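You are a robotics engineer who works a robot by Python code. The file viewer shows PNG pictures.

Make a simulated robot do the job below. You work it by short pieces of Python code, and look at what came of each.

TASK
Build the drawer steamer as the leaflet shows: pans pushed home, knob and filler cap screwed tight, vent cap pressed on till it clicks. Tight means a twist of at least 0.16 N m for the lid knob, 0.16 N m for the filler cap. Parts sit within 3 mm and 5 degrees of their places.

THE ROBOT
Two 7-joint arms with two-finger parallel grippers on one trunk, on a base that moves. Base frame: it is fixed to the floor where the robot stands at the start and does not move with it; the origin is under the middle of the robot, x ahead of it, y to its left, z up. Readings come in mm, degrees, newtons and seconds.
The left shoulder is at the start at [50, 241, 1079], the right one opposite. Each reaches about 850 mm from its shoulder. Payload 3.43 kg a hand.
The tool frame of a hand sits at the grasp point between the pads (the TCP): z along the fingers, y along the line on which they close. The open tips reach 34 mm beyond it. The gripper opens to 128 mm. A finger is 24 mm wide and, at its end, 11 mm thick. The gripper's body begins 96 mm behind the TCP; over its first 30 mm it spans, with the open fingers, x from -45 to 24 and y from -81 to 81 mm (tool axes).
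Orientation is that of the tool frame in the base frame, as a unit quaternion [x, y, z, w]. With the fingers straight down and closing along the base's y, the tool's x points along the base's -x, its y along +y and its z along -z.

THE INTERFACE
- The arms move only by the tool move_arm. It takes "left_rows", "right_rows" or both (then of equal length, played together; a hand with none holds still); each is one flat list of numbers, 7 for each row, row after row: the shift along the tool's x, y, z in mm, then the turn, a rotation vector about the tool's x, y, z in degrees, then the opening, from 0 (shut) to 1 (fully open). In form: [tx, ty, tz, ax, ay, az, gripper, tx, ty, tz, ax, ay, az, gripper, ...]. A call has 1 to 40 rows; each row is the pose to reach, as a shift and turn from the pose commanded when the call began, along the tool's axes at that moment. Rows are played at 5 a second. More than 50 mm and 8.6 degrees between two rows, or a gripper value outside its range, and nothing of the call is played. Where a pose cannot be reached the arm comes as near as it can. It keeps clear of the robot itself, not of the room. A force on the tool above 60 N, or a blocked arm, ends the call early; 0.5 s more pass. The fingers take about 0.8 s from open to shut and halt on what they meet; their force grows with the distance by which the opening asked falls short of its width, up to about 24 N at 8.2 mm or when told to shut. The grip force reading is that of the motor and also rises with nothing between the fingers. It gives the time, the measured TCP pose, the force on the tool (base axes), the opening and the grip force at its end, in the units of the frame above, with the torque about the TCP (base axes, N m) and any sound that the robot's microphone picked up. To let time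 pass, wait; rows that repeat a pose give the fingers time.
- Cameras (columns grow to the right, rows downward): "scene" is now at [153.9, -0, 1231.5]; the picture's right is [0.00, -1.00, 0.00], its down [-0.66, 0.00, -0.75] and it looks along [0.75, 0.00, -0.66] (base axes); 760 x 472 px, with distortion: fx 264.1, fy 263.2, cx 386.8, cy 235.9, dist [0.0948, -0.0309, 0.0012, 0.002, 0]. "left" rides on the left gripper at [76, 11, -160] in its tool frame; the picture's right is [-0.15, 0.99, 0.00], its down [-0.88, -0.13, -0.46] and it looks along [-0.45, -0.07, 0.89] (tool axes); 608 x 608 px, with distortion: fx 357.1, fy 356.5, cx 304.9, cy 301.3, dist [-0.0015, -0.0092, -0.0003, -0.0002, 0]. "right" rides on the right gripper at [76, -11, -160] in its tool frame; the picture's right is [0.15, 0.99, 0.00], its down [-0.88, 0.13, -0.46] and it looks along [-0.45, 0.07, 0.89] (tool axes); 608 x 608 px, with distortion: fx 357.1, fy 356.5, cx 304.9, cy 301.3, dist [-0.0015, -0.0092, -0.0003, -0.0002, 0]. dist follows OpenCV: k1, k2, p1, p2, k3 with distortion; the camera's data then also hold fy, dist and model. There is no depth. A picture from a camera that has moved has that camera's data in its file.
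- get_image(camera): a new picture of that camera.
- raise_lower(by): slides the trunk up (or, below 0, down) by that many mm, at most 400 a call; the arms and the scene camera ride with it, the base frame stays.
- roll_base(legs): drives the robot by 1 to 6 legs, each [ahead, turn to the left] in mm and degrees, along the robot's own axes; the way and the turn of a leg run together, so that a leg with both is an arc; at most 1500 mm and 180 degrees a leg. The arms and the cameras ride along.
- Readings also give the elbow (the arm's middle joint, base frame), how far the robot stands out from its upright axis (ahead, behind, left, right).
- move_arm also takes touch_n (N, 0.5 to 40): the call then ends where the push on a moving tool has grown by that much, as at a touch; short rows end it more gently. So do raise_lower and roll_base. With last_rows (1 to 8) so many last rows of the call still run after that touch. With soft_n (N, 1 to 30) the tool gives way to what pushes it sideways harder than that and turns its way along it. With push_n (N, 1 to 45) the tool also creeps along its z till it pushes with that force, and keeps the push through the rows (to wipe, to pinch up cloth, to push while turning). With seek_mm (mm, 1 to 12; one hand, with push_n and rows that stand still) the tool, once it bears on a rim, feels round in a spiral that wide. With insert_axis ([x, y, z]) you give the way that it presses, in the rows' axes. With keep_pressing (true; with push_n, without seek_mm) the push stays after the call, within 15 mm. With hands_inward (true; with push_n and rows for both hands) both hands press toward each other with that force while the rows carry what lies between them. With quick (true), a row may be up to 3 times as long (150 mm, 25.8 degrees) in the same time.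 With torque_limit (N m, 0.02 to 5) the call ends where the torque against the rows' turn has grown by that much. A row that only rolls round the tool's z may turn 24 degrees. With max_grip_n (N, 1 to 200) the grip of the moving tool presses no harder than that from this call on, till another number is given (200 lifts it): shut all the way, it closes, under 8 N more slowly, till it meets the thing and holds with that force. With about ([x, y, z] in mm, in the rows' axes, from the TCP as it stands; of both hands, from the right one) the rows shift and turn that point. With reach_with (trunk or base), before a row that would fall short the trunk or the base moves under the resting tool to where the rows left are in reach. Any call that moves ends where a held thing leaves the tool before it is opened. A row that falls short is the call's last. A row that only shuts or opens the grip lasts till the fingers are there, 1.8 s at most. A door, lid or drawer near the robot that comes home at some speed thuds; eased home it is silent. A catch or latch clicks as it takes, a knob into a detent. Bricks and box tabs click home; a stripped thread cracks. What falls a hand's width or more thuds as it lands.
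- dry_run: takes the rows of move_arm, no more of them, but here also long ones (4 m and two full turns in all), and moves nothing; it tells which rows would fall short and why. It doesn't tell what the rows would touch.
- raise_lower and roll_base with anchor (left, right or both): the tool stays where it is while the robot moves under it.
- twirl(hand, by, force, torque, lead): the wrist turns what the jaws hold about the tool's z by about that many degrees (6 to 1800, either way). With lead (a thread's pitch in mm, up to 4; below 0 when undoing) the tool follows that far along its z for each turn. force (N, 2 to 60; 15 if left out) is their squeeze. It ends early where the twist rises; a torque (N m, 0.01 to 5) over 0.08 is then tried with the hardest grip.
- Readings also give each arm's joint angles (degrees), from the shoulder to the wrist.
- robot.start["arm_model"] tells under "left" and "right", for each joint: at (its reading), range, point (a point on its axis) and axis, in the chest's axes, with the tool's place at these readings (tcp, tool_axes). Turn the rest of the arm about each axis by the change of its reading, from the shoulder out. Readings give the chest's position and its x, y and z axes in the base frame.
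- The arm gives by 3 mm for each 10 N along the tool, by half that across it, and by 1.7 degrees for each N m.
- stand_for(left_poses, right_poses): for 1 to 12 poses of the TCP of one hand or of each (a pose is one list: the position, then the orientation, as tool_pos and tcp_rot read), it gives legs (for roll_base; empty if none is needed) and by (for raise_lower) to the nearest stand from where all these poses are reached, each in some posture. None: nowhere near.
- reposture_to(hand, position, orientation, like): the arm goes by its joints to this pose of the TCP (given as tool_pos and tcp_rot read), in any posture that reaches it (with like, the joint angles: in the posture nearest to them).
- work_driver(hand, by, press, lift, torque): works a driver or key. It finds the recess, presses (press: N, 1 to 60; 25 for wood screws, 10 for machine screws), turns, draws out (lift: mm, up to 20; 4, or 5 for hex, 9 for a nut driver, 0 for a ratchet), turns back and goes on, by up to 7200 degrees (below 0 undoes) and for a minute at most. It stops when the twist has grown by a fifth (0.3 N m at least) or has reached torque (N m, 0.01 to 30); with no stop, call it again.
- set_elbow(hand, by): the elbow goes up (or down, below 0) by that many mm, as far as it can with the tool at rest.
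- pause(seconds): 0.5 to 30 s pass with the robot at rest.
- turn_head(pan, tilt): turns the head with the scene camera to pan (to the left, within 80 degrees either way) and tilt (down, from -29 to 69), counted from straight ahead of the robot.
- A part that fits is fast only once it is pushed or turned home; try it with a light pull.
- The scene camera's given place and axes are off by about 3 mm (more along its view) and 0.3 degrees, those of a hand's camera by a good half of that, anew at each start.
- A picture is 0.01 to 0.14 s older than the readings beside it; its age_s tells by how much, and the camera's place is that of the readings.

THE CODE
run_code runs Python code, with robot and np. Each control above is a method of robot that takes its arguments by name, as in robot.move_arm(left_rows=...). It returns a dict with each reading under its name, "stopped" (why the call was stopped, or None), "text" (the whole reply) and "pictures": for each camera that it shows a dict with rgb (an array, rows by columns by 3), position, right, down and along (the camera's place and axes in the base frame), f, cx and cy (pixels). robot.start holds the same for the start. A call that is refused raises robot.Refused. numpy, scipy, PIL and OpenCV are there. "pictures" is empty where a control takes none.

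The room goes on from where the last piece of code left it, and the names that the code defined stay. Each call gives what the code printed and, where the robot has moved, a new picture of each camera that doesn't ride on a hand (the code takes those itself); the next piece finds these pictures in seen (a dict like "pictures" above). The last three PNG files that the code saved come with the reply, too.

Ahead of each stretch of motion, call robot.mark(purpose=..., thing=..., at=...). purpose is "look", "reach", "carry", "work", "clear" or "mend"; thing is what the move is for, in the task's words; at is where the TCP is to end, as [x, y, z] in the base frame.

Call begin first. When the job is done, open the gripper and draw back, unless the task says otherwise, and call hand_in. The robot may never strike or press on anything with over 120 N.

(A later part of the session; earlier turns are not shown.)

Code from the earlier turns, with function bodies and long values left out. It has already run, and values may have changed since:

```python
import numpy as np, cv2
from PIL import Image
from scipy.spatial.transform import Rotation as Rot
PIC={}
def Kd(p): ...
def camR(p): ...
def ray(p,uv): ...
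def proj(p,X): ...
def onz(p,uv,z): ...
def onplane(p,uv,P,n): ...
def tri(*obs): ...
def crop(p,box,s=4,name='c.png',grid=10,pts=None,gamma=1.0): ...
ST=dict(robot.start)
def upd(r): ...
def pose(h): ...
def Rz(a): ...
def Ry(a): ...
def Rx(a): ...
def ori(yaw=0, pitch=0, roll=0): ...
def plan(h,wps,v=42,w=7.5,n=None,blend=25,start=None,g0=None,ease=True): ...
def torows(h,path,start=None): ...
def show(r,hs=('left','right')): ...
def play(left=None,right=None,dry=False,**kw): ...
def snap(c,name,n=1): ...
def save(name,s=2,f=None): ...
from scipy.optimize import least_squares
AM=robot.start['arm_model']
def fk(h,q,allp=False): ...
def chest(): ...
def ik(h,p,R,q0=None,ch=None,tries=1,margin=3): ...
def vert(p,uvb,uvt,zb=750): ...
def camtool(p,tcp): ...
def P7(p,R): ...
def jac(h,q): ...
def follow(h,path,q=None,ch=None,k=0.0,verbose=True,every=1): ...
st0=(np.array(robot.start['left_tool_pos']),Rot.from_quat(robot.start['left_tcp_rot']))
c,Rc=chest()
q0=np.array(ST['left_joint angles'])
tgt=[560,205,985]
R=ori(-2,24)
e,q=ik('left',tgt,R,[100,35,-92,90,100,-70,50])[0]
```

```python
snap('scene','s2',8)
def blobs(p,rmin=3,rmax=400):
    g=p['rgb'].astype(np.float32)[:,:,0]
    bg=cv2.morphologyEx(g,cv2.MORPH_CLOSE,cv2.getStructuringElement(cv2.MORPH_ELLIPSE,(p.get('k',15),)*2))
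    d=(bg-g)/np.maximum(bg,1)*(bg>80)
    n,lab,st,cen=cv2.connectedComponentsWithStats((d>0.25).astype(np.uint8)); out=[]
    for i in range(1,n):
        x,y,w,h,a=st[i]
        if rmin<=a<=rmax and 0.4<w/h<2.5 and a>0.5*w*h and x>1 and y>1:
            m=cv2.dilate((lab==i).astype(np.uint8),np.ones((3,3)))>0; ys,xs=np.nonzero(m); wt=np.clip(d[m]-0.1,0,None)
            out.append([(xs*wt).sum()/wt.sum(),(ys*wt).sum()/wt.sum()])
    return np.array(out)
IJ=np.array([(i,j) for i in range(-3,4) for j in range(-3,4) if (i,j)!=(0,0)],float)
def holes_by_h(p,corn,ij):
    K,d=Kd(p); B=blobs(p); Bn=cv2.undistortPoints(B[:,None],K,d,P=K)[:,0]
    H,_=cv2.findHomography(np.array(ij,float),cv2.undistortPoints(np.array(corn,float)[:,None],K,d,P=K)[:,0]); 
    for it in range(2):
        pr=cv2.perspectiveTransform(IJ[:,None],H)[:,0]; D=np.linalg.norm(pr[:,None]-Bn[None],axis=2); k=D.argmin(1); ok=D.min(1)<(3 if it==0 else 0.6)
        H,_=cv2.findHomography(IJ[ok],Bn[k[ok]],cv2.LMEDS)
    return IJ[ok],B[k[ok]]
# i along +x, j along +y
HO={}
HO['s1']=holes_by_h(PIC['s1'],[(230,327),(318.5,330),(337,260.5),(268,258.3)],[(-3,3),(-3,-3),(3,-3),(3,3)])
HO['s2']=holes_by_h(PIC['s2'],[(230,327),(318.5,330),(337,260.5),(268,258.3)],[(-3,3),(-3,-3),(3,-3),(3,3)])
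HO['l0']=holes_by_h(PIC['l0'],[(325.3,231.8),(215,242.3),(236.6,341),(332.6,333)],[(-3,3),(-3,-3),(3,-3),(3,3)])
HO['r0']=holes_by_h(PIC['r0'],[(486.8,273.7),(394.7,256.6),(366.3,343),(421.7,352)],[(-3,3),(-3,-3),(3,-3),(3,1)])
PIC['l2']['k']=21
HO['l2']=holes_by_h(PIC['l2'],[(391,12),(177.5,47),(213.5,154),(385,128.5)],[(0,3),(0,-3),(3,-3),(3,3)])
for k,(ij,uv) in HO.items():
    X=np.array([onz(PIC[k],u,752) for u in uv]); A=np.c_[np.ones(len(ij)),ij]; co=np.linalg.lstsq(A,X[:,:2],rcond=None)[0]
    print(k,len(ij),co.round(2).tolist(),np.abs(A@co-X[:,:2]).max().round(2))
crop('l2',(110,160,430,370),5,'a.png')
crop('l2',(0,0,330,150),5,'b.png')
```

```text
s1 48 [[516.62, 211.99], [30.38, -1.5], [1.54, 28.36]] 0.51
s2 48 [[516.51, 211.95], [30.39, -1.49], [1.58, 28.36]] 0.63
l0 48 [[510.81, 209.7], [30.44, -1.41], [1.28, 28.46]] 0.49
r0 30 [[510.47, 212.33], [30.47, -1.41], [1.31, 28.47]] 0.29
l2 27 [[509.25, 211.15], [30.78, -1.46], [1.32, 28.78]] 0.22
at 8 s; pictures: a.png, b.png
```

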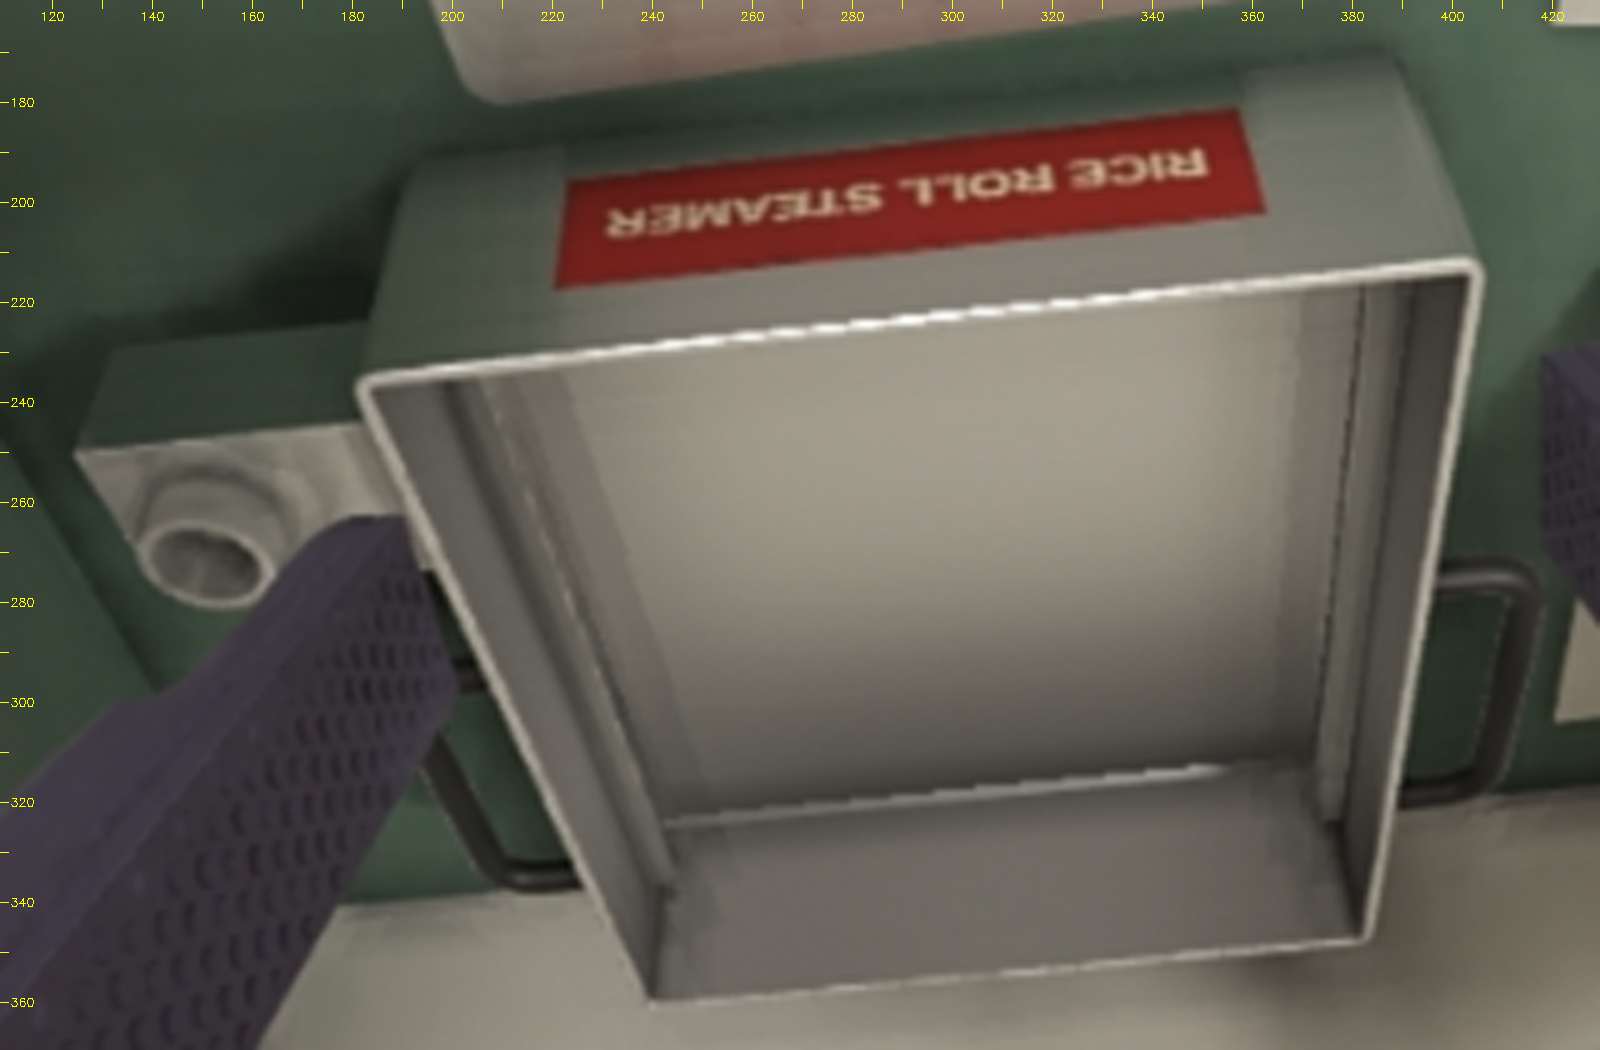

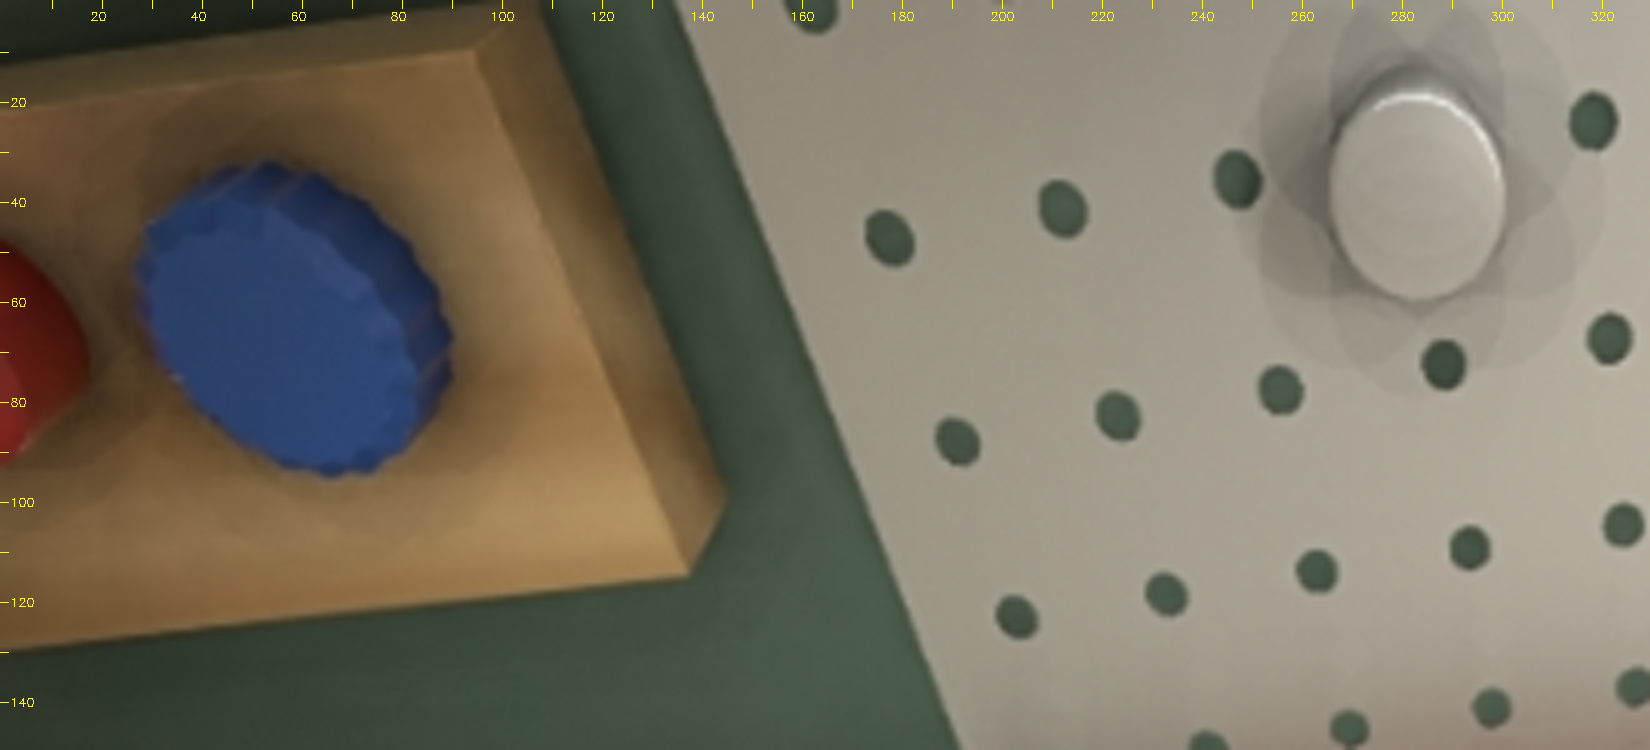

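```python
CAM={'s':'scene','l':'left','r':'right'}
RAW={}
def rawpose(k):
    if k not in RAW or RAW[k][2] is not PIC[k]['rgb']: RAW[k]=(np.array(PIC[k]['position'],float),camR(PIC[k]),PIC[k]['rgb'])
    return RAW[k][:2]
MOUNT={c:np.zeros(6) for c in 'slr'}; PER={}
def corrected(k,m=None,e=None):
    P,R=rawpose(k); m=MOUNT[k[0]] if m is None else m; e=PER.get(k,np.zeros(6)) if e is None else e
    d=m+e; R2=R@cv2.Rodrigues(np.radians(d[3:]))[0]; q=dict(PIC[k]); q['position']=P+R@d[:3]; q['right'],q['down'],q['along']=R2.T; return q
C=corrected
def plate_pts(pl,ij): 
    xy=ij*pl[4:6]; a=np.radians(pl[3]); return np.c_[pl[0]+xy[:,0]*np.cos(a)-xy[:,1]*np.sin(a),pl[1]+xy[:,0]*np.sin(a)+xy[:,1]*np.cos(a),np.full(len(ij),pl[2])]
PTS={}  # name -> {pic:uv}
PTS['labTL']={'l2':(362.8,202),'s1':(281.2,231.4),'l0':(319,372.7),'r0':(435.3,388.2)}
PTS['labTR']={'l2':(220.4,217.4),'s1':(338,234.8),'l0':(236,377.2),'r0':(365,375.3)}
PTS['labBL']={'l2':(357.4,181),'s1':(284.8,242.3),'l0':(318.2,360),'r0':(429,376)}
PTS['labBR']={'l2':(223.2,195.7),'s1':(339.6,245.5),'l0':(238.8,364),'r0':(362.2,363.4)}
PTS['rimFL']={'l2':(405.5,211.8),'s1':(264.5,223.5)}
PTS['rimFR']={'l2':(181,235.8),'s1':(353,229.3),'l0':(211.5,387),'r0':(346.3,379.3)}
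PTS['rimBL']={'l2':(383,347.2),'s1':(298.5,174.7)}
PTS['rimBR']={'l2':(239.6,360),'s1':(366.5,179.3)}
PTS['neck']={'l2':(150.5,272.6),'s1':(374.5,219)}
PTS['blockBL']={'l2':(137.3,114.7),'s1':(349.6,271.3),'r0':(354.3,322.3),'l0':(201.3,324.4)}
PTS['blockFL']={'l2':(94.7,9.5),'s1':(342.7,298),'r0':(366.6,287.8)}
PTS['blue']={'l2':(55.5,70),'s1':(362.3,283.8),'r0':(342.6,301.4)}
PTS['pknob']={'l2':(283.3,38.8),'s1':(287.8,283),'l0':(276.5,297)}
PLATE=np.array([511,211,760,-2.7,30,28.])
def BA(extra=None,x_extra=None,verbose=True):
    global PLATE,XYZ
    pics=sorted(set(list(HO)+[k for v in PTS.values() for k in v])); names=list(PTS)
    X0=[tri(*[(C(k),uv) for k,uv in PTS[n].items()])[0] for n in names]
    x0=np.r_[np.concatenate([MOUNT[c] for c in 'slr']),PLATE,np.zeros(6*len(pics)),np.ravel(X0)]
    def un(x): return {c:x[6*i:6*i+6] for i,c in enumerate('slr')},x[18:24],{k:x[24+6*i:30+6*i] for i,k in enumerate(pics)},x[24+6*len(pics):].reshape(-1,3)
    def f(x):
        M,pl,E,X=un(x); cs={k:corrected(k,M[k[0]],E[k]) for k in pics}; r=[]
        for c in 'slr': r+=list(M[c]/(np.array([2,2,3,.25,.25,.25]) if c=='s' else np.array([1.2,1.2,1.7,.15,.15,.15])))
        for k in pics: r+=list(E[k]/(np.array([.3,.3,.3,.04,.04,.04]) if k[0]=='s' else np.array([.6,.6,.6,.08,.08,.08])))
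        for k,(ij,uv) in HO.items(): r+=list((proj(cs[k],plate_pts(pl,ij))-uv).ravel()/0.3)
        for n,x3 in zip(names,X):
            for k,uv in PTS[n].items(): r+=list((proj(cs[k],x3)-uv)/0.5)
        if extra: r+=list(extra(cs,dict(zip(names,X))))
        return np.array(r)
    s=least_squares(f,x0,loss='soft_l1',x_scale='jac',max_nfev=30); M,PLATE,E,X=un(s.x); MOUNT.update(M); PER.update(E); XYZ=dict(zip(names,X))
    if verbose:
        for c in 'slr': print(c,MOUNT[c].round(2).tolist())
        print('plate',PLATE.round(2).tolist(),'cost',s.cost)
        for n in names: print(n,XYZ[n],[round(float(np.linalg.norm(proj(C(k),XYZ[n])-uv)),1) for k,uv in PTS[n].items()])
BA()
```

```text
s [-0.54, -1.36, -6.52, -0.19, -0.04, -0.37]
l [-1.5, -0.74, -0.01, -0.01, 0.04, 0.06]
r [0.72, 0.19, 0.9, 0.02, 0.05, 0.01]
plate [506.58, 210.14, 759.66, -2.67, 30.05, 28.08] cost 19.942646414980356
labTL [642.8 259.  810. ] [0.0, 0.2, 0.1, 0.1]
labTR [631.7 119.8 810. ] [0.1, 0.1, 0.3, 0.1]
labBL [643.3 259.2 773.3] [0.2, 0.1, 0.3, 0.2]
labBR [630.9 119.6 774.8] [0.1, 0.0, 0.2, 0.1]
rimFL [649.1 296.1 827.8] [0.2, 0.7]
rimFR [631.6  82.2 828.1] [0.1, 0.2, 0.2, 0.2]
rimBL [894.  276.2 826.3] [0.0, 0.0]
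rimBR [871.5  64.2 827.7] [0.2, 0.4]
neck [669.5  31.7 830.5] [0.0, 0.1]
blockBL [534.3  82.  788.7] [0.1, 0.2, 0.2, 0.4]
blockFL [465.3  88.7 787.1] [0.0, 0.1, 0.1]
blue [488.9  49.6 804.9] [0.4, 0.7, 0.5]
pknob [506.5 210.3 783.2] [0.1, 0.1, 0.1]
at 8 s; pictures: none, as the robot has not moved
```

```python
def overlay(k,lines,box,s=4,name='a.png',gamma=1.0,cam=None):
    p=cam or C(k); crop(k,box,s,name,gamma=gamma); im=np.array(Image.open(name)); x0,y0=box[:2]
    for L in lines:
        L=np.array(L,float); P=np.concatenate([np.linspace(L[i],L[i+1],max(2,int(np.linalg.norm(L[i+1]-L[i])/4))) for i in range(len(L)-1)]) if len(L)>1 else L
        for u in np.atleast_2d(proj(p,P)):
            if np.all(np.abs(u)<3000): cv2.circle(im,(int(round((u[0]-x0+.5)*s)),int(round((u[1]-y0+.5)*s))),1,(255,0,255),-1)
    Image.fromarray(im).save(name)
def rect(cx,cy,yaw,L,W,z):
    return np.array([cx,cy,z])+Rz(yaw).apply(np.array([[-1,-1,0],[1,-1,0],[1,1,0],[-1,1,0],[-1,-1,0]])*np.array([L/2,W/2,0]))
def circ(cx,cy,z,r,n=24): a=np.linspace(0,2*np.pi,n+1); return np.c_[cx+r*np.cos(a),cy+r*np.sin(a),np.full(n+1,z)]
def sample(im,uv): return cv2.remap(im,uv[...,0].astype(np.float32),uv[...,1].astype(np.float32),cv2.INTER_CUBIC)
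def profile(k,A,B,n,rng=8,step=0.25,cam=None,ch=None):
    p=cam or C(k); A=np.array(A,float);B=np.array(B,float); o=np.arange(-rng,rng+1e-6,step); L=np.linspace(A,B,30)
    X=L[None]+o[:,None,None]*np.array(n,float); uv=proj(p,X.reshape(-1,3)).reshape(len(o),30,2)
    im=p['rgb'].astype(np.float32); im=im.mean(2) if ch is None else im[:,:,ch].copy()
    return o,sample(im,uv).mean(1)
def edge(k,A,B,n,mode='grad',**kw):
    o,v=profile(k,A,B,n,**kw)
    g={'grad':np.abs(np.gradient(v)),'up':np.gradient(v),'dn':-np.gradient(v),'max':v,'min':-v}[mode]; i=int(np.argmax(g[2:-2]))+2
    d=(g[i-1]-g[i+1])/(2*(g[i-1]-2*g[i]+g[i+1])+1e-9); return o[i]+np.clip(d,-1,1)*(o[1]-o[0])
def local(cx,cy,yaw): return lambda x,y,z: np.array([cx,cy,0])+Rz(yaw).apply([x,y,z])
Lp=local(PLATE[0],PLATE[1],PLATE[3]); ex=Rz(PLATE[3]).apply([1,0,0]); ey=Rz(PLATE[3]).apply([0,1,0])
print('plate',[round(v,1) for v in (-115+edge('l0',Lp(-115,-80,759.5),Lp(-115,80,759.5),ex),115+edge('l0',Lp(115,-80,759.5),Lp(115,80,759.5),ex),115+edge('l2',Lp(115,-80,759.5),Lp(115,80,759.5),ex),-103+edge('l2',Lp(0,-103,759.5),Lp(100,-103,759.5),ey),103+edge('l2',Lp(0,103,759.5),Lp(100,103,759.5),ey))])
Lt=local(761.6,179.7,-4.7); ex=Rz(-4.7).apply([1,0,0]); ey=Rz(-4.7).apply([0,1,0]); z=827.7
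for k in('l2','s2'):
  print(k,'front',[round(-121+edge(k,Lt(-121,a,z),Lt(-121,a+80,z),ex,'max',rng=5),1) for a in(-90,10)],'back',[round(121+edge(k,Lt(121,a,z),Lt(121,a+80,z),ex,'max',rng=5),1) for a in(-90,10)],
  'right',[round(-107+edge(k,Lt(a,-107,z),Lt(a+90,-107,z),ey,'max',rng=5),1) for a in(-105,15)],'left',[round(107+edge(k,Lt(a,107,z),Lt(a+90,107,z),ey,'max',rng=5),1) for a in(-105,15)])
overlay('l2',[circ(488.9,49.6,805,18),circ(488.9,49.6,788,18),circ(506.5,210.3,783.2,13),circ(669.5,31.7,830.5,14),circ(669.5,31.7,812,14)],(0,0,330,300),4,'a.png')
crop('l2',(0,210,160,430),6,'b.png',gamma=0.7)
```

```text
plate [np.float64(-118.3), np.float64(118.2), np.float64(118.2), np.float64(-103.5), np.float64(103.4)]
l2 front [np.float64(-122.0), np.float64(-122.1)] back [np.float64(123.0), np.float64(122.3)] right [np.float64(-108.1), np.float64(-108.1)] left [np.float64(106.9), np.float64(106.7)]
s2 front [np.float64(-120.8), np.float64(-121.5)] back [np.float64(125.5), np.float64(122.3)] right [np.float64(-106.3), np.float64(-106.2)] left [np.float64(107.5), np.float64(107.5)]
at 8 s; pictures: a.png, b.png
```

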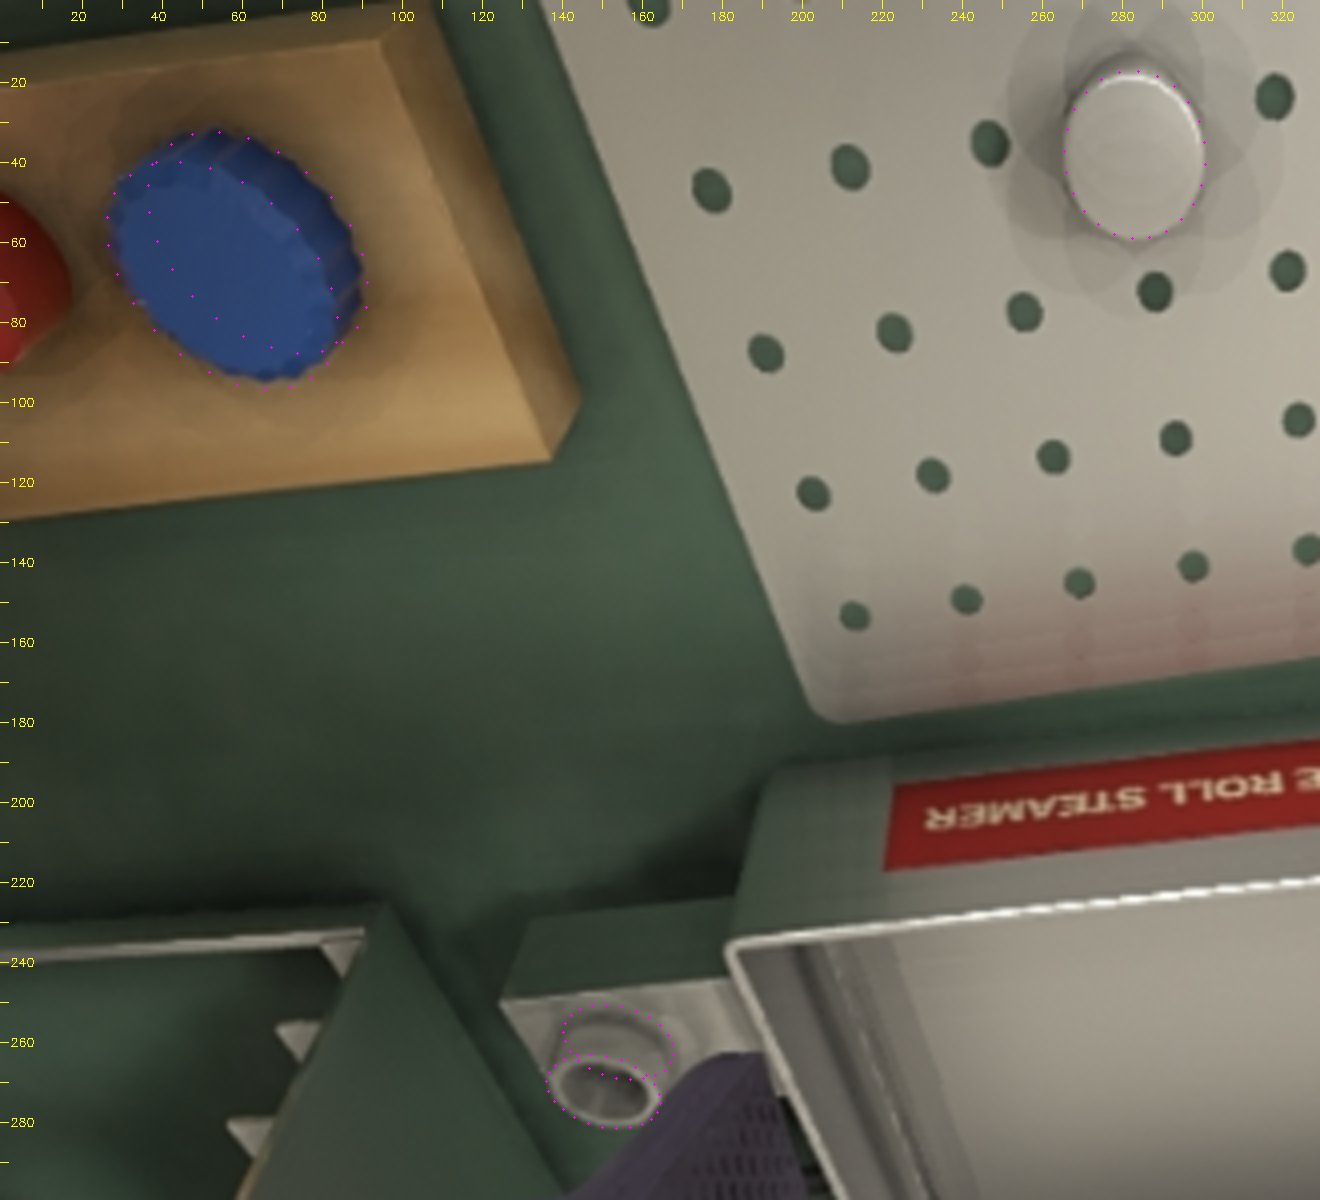

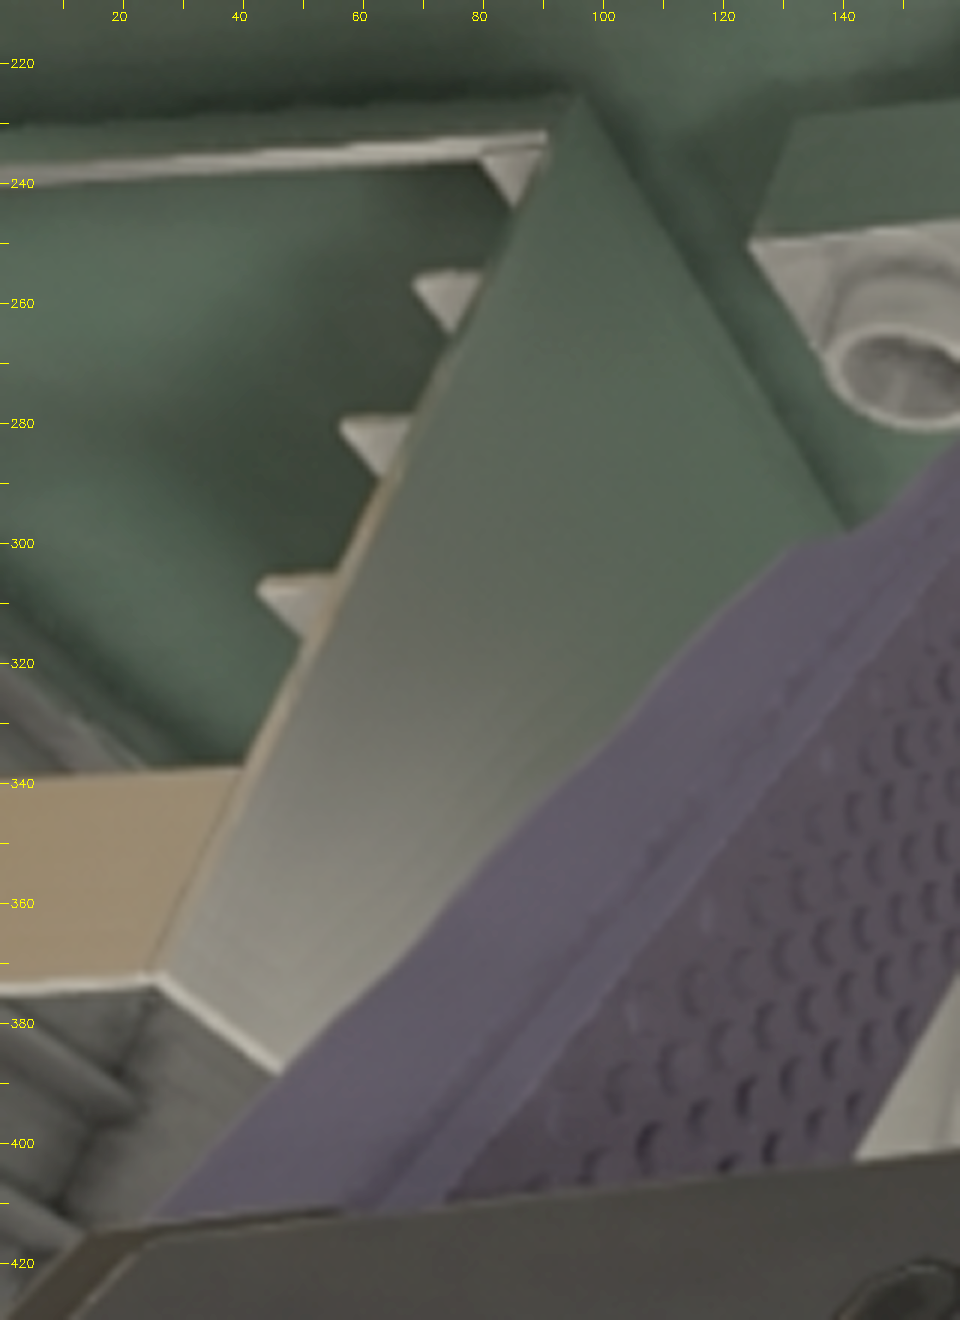

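```python
pl=plan('left',[([506.6,210.1,850],ori(-2.7),0.4)])
follow('left',pl,every=10)
robot.mark(purpose='reach',thing='perforated plate',at=[506.6,210.1,797])
play(left=pl)
snap('left','l3',5)
P,R=pose('left')
overlay('l3',[circ(506.5,210.3,783.2,13),rect(PLATE[0],PLATE[1],PLATE[3],236.5,207,759.6)],(0,0,608,420),2.5,'a.png')
```

```text
0 [555. 205. 972.] q [106.  43. -92.  97.  86. -84.  52.] elbow [ 280.  439. 1146.] err 0.0
4 [507. 210. 850.] q [ 95.  40. -97.  91.  94. -87.  47.] elbow [ 299.  427. 1101.] err 0.0
stopped: None t 9.7 base [1.5, -0.1, -0.1] chest [0.3, 0.4, 1077.8]
left tool_pos=[506.7, 212.4, 851.6] tcp_rot=[0.025, 1.0, -0.001, -0.001] wrist_force=[0.5, 0.0, 0.7] torque=[-0.02, 0.01, 0.01] gripper_width=50.9 finger_force=0.1 joint angles=[95.6, 40.7, -96.3, 90.6, 94.4, -87.3, 46.6]
  > left joints allow a turn about the tool's z of: [210.0, -120.0]
at 10 s; pictures: scene, a.png
```

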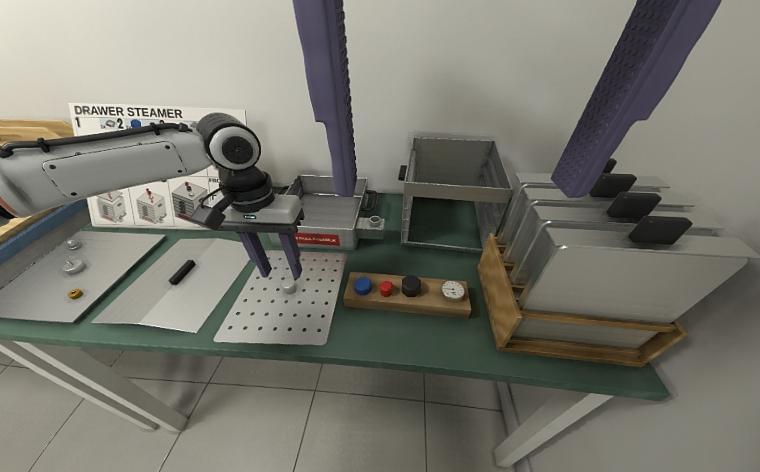

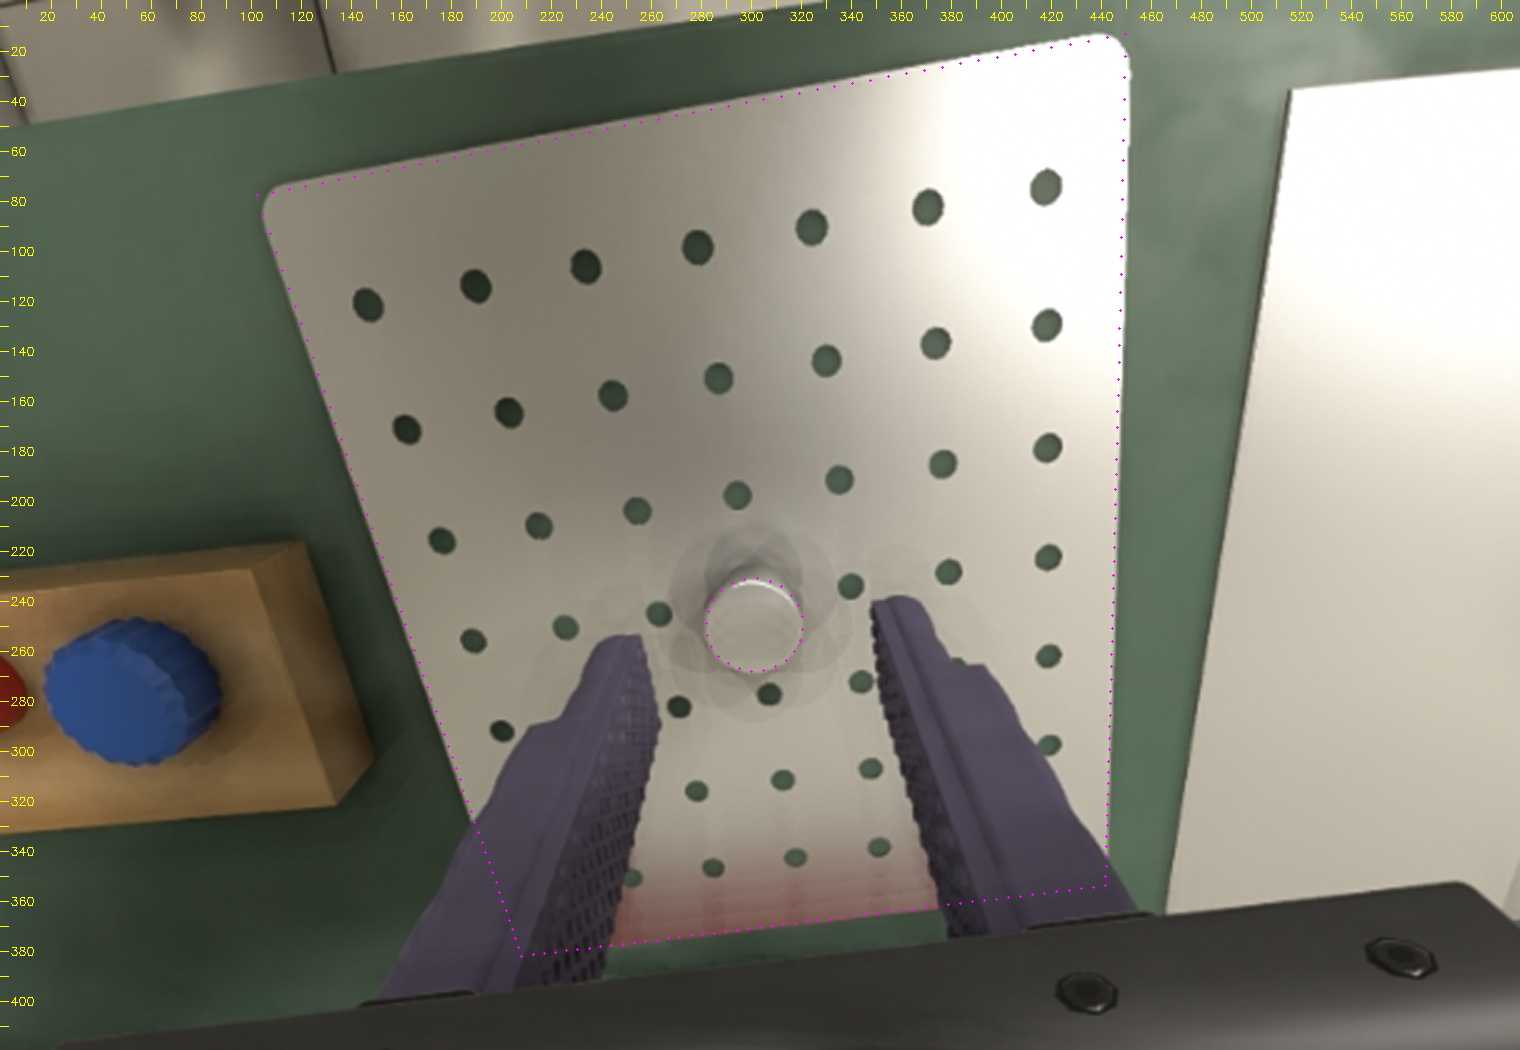

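```python
PIC['l3']['k']=21
HO['l3']=holes_by_h(PIC['l3'],[(417.6,74.4),(146.7,121),(200.3,291.6),(351,338)],[(-3,3),(-3,-3),(1,-3),(3,1)])
PTS['pknob']['l3']=(301,249.3); PTS['blue']['l3']=(45.5,281.3); PTS['blockBL']['l3']=(133.5,321.3); PTS['blockFL']['l3']=(100,227)
PIC['l0']['tcp']=(np.array(robot.start['left_tool_pos']),Rot.from_quat(robot.start['left_tcp_rot']))
BA()
for k in('l0','l1','l2','l3','r0'):
    a=camtool(PIC[k],PIC[k]['tcp']); b=camtool(C(k),PIC[k]['tcp']); print(k,a[0],b[0],Rot.from_matrix(a[1]).as_rotvec(degrees=True).round(2).tolist())
def tips(P,R,w):
    return [P+R.apply([[12,s*w/2,-40],[12,s*w/2,34],[-12,s*w/2,34],[-12,s*w/2,-40]]) for s in(1,-1)]
overlay('l3',tips(*PIC['l3']['tcp'],50.9),(200,200,420,400),6,'a.png')
```

```text
s [-0.69, -2.4, -5.7, -0.17, -0.02, -0.34]
l [-2.23, -0.08, 0.35, -0.05, 0.02, 0.04]
r [0.86, 0.58, 1.44, -0.02, 0.04, 0.04]
plate [506.76, 209.3, 761.94, -2.7, 29.94, 27.98] cost 27.292957219953927
labTL [642.4 257.9 812.1] [0.0, 0.2, 0.1, 0.1]
labTR [631.4 119.2 812.1] [0.1, 0.1, 0.3, 0.1]
labBL [643.  258.1 775.5] [0.2, 0.1, 0.2, 0.2]
labBR [630.6 119.  777.1] [0.1, 0.1, 0.2, 0.1]
rimFL [648.7 294.8 829.8] [0.2, 0.7]
rimFR [631.2  81.8 830.2] [0.1, 0.2, 0.2, 0.2]
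rimBL [892.8 274.9 828.5] [0.0, 0.0]
rimBR [870.2  63.7 830. ] [0.2, 0.5]
neck [668.9  31.5 832.6] [0.1, 0.1]
blockBL [534.1  81.7 791. ] [0.2, 0.2, 0.2, 0.5, 0.3]
blockFL [465.5  88.4 789.8] [0.4, 0.0, 0.2, 0.3]
blue [488.6  49.5 807. ] [1.0, 0.5, 0.3, 0.4]
pknob [506.5 209.5 785.3] [0.3, 0.1, 0.1, 0.5]
l0 [  75.2   14.1 -160.5] [  75.4   11.8 -160.3] [-19.93, -23.22, 96.29]
l1 [  75.4   12.1 -159.9] [  75.6    9.9 -159.5] [-19.93, -23.43, 96.33]
l2 [  75.6   13.5 -160.3] [  76.    11.1 -160.3] [-19.9, -23.22, 96.13]
l3 [  76.3   13.5 -161.3] [  76.2   11.2 -159.7] [-19.99, -23.28, 96.37]
r0 [  74.8  -12.2 -158.8] [  73.6  -11.  -157.8] [-22.39, -19.14, 79.97]
at 10 s; pictures: a.png
```

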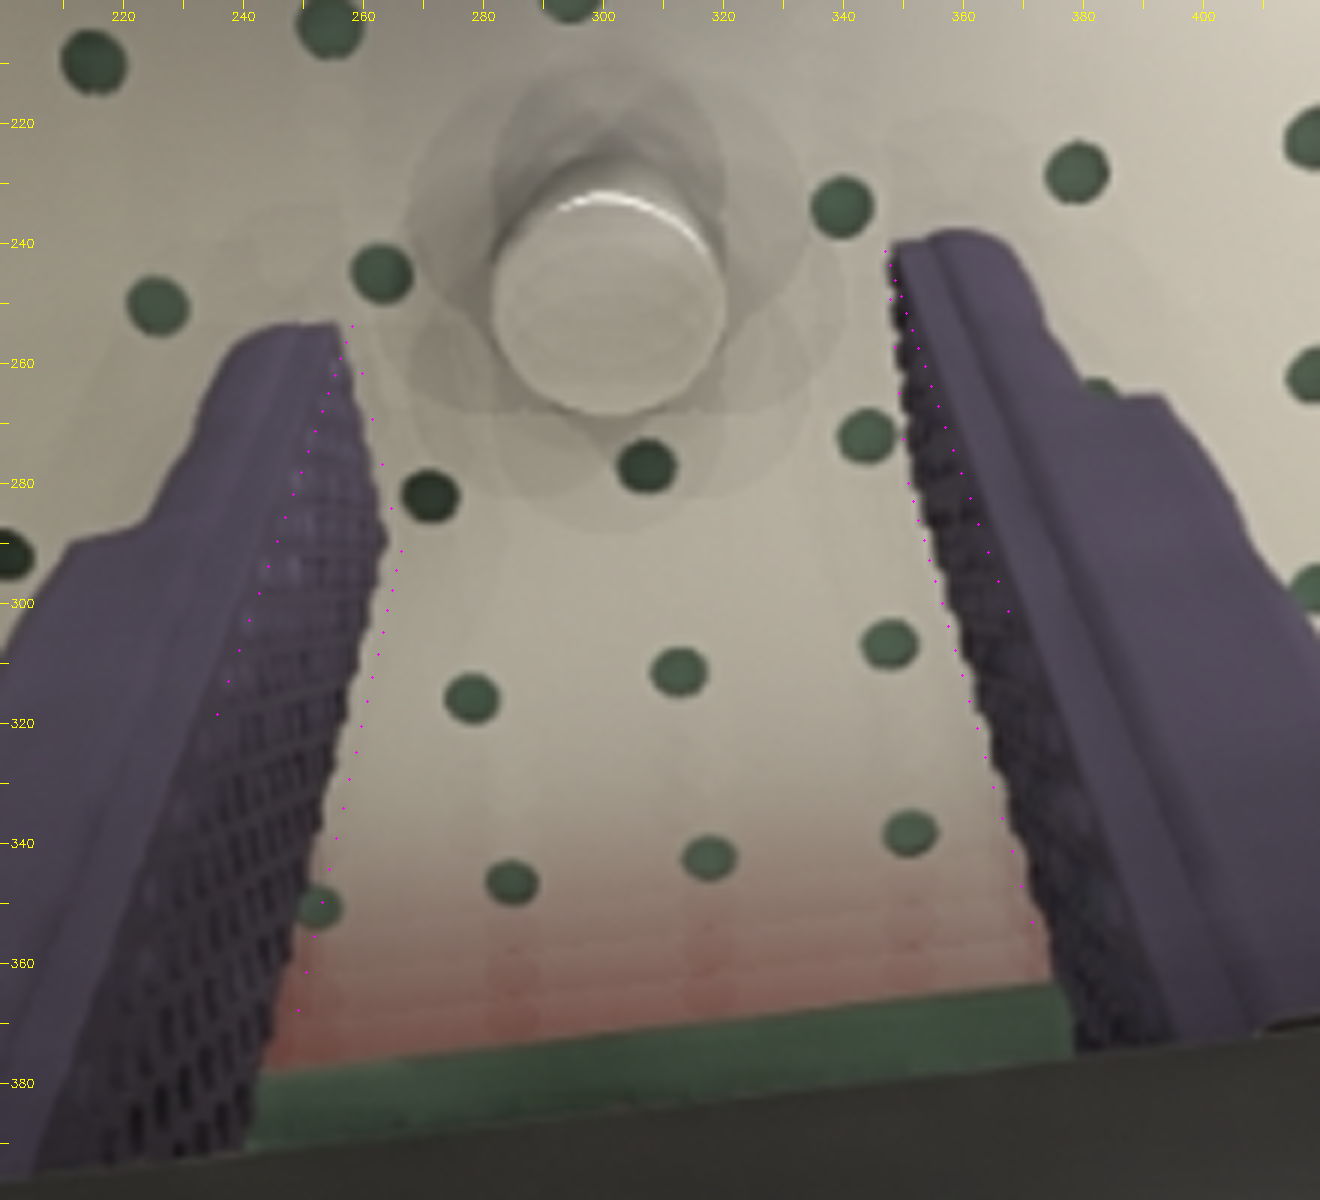

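```python
tg=[506.6,209.5,799]
play(left=plan('left',[(tg,ori(-2.7),0.3)],v=25)+[(np.array(tg),ori(-2.7),0.0)])
print(ST['left_gripper_width'])
assert 20<ST['left_gripper_width']<30
snap('left','l4',3)
robot.mark(purpose='carry',thing='perforated plate',at=[506.6,209.5,909])
r=upd(robot.raise_lower(by=110)); show(r)
snap('left','l5',3); save('l5',1)
```

```text
stopped: None t 11.5 base [1.5, -0.1, -0.1] chest [-0.0, 0.3, 1081.2]
left tool_pos=[506.8, 206.7, 797.7] tcp_rot=[0.021, 1.0, -0.001, -0.002] wrist_force=[1.2, 1.3, 1.2] torque=[-0.02, -0.03, 0.03] gripper_width=25.3 finger_force=24.3 joint angles=[89.9, 39.5, -98.5, 89.9, 90.1, -81.5, 47.9]
  > left joints allow a turn about the tool's z of: [220.0, -120.0]
25.3
stopped: None t 13.4 base [1.5, -0.1, -0.1] chest [0.4, -0.5, 1189.9]
left tool_pos=[504.7, 206.7, 908.0] tcp_rot=[0.022, 1.0, 0.0, -0.003] wrist_force=[-0.6, 0.7, -3.1] torque=[-0.01, 0.0, 0.04] gripper_width=25.3 finger_force=24.1 joint angles=[91.0, 39.4, -99.7, 90.0, 91.0, -81.1, 47.9]
right tool_pos=[303.0, -41.5, 1288.7] tcp_rot=[0.002, 1.0, 0.001, 0.0] wrist_force=[0.5, 0.4, -0.1] torque=[-0.01, 0.01, -0.03] gripper_width=127.9 finger_force=0.0 joint angles=[128.9, 15.9, -71.3, 88.8, -48.9, 115.0, -90.9]
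at 13 s; pictures: scene, l5.png
```

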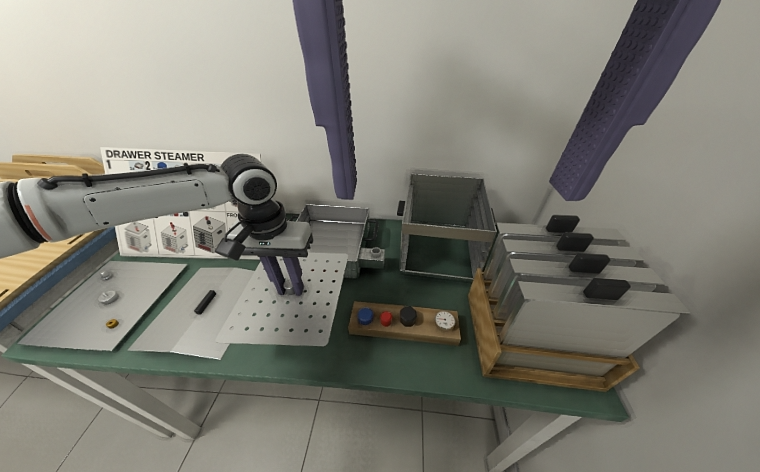

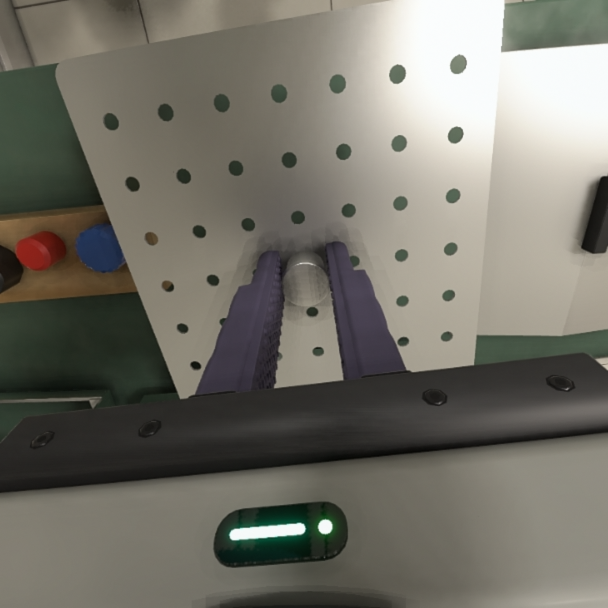

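```python
snap('scene','s3',8)
def plate_pose(k,corn,ij):
    PIC[k]['k']=27
    ij_,uv=holes_by_h(PIC[k],corn,ij); p=C(k); K,d=Kd(p)
    ok,rv,tv=cv2.solvePnP(np.c_[ij_*PLATE[4:6],np.zeros(len(ij_))],uv,K,d,flags=cv2.SOLVEPNP_IPPE); rv,tv=cv2.solvePnPRefineLM(np.c_[ij_*PLATE[4:6],np.zeros(len(ij_))],uv,K,d,rv,tv)
    R=Rot.from_matrix(camR(p)@cv2.Rodrigues(rv)[0]); return p['position']+camR(p)@tv.ravel(),R,len(ij_)
cr=[(458,64),(111,121),(182,328),(447,336)];cij=[(-3,3),(-3,-3),(1,-3),(2,3)]
for k in('l4','l5'):
    P,R,n=plate_pose(k,cr,cij); T=PIC[k]['tcp']; print(k,n,P,R.as_euler('xyz',degrees=True).round(2).tolist(),'in tool',T[1].inv().apply(P-T[0]),'cam',camtool(PIC[k],T)[0])
crop('s3',(395,165,700,400),5,'a.png')
crop('s3',(0,250,260,370),6,'b.png')
```

```text
l4 33 [507.6 205.8 763.2] [0.03, 0.1, -2.79] in tool [-1.  -0.8 34.5] cam [  76.    12.6 -161.3]
l5 32 [507.1 206.4 871.1] [0.05, 0.12, -2.68] in tool [-2.6 -0.2 36.9] cam [  74.7   13.4 -159.3]
at 13 s; pictures: a.png, b.png
```

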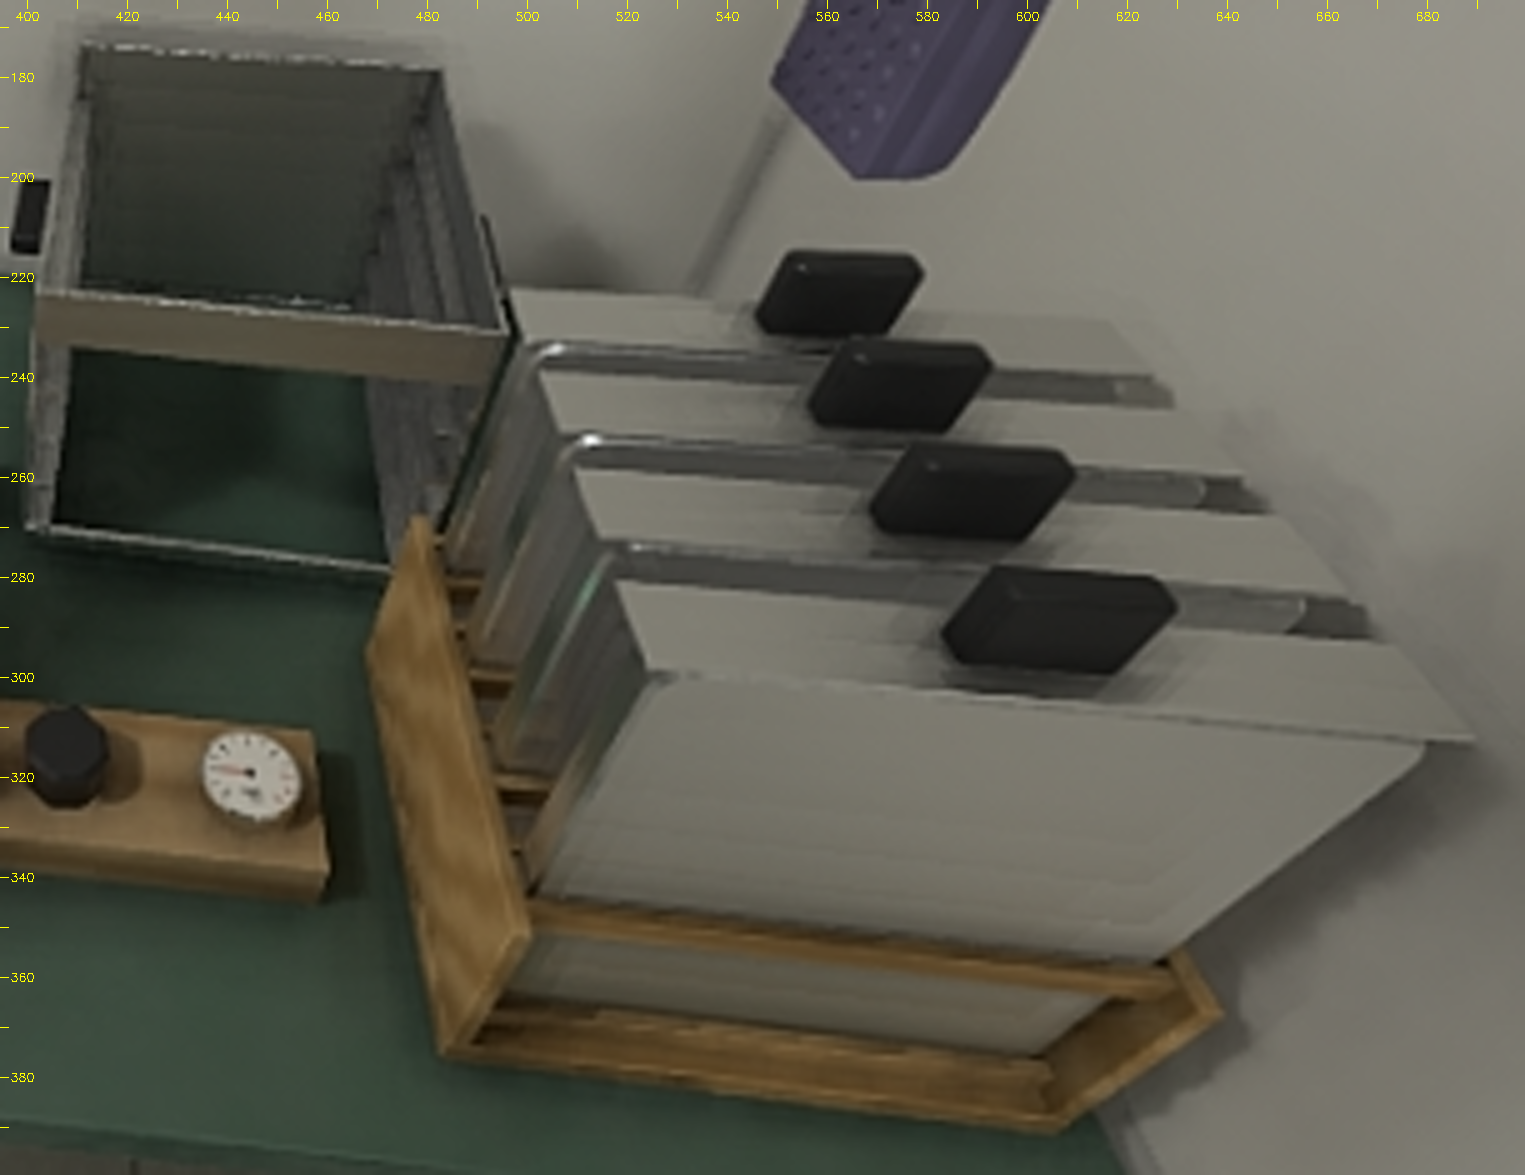

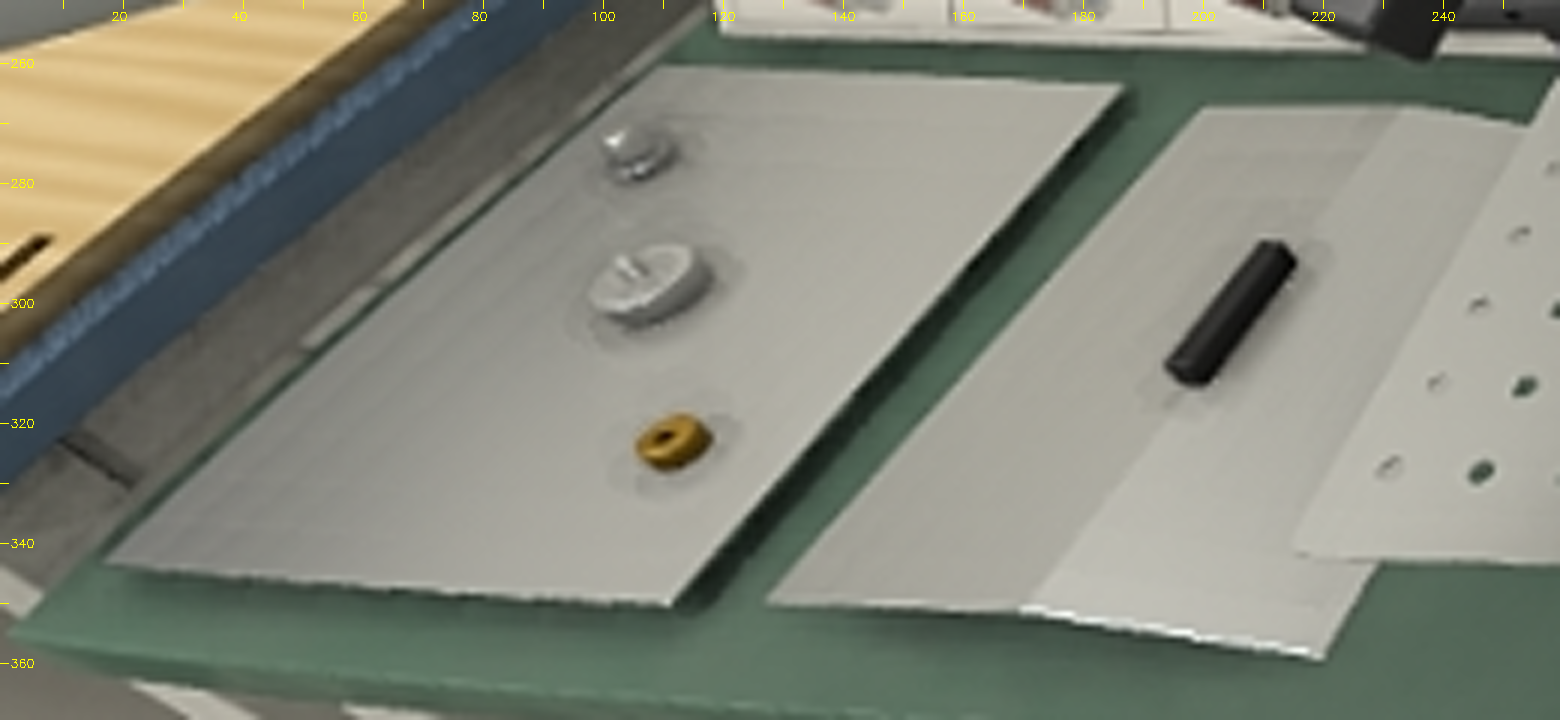

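```python
robot.mark(purpose='carry',thing='perforated plate',at=[691,207,908])
r=upd(robot.roll_base(legs=[[185,0]])); show(r); print(ST['stands out'],ST['chest axes'])
snap('scene','s4',8); snap('left','l6',4); snap('right','r1',4)
save('r1',2); save('l6',1)
```

```text
stopped: None t 15.2 base [180.5, -1.3, -0.4] chest [181.5, 0.7, 1188.6]
left tool_pos=[687.3, 205.9, 908.2] tcp_rot=[0.024, 1.0, 0.0, -0.001] wrist_force=[0.5, -0.1, -4.2] torque=[-0.02, -0.02, 0.0] gripper_width=25.3 finger_force=23.9 joint angles=[91.1, 39.6, -99.7, 90.2, 90.9, -81.0, 48.0]
right tool_pos=[482.3, -42.7, 1288.2] tcp_rot=[0.003, 1.0, 0.001, 0.001] wrist_force=[-0.2, 0.0, -0.7] torque=[-0.03, 0.01, 0.0] gripper_width=127.9 finger_force=0.0 joint angles=[129.0, 15.9, -71.3, 88.7, -48.9, 115.1, -90.9]
[554.0, 280.0, 491.0, 373.0] [[1.0, -0.0034, -0.0009], [0.0034, 1.0, -0.0002], [0.0009, 0.0002, 1.0]]
at 15 s; pictures: scene, r1.png, l6.png
```

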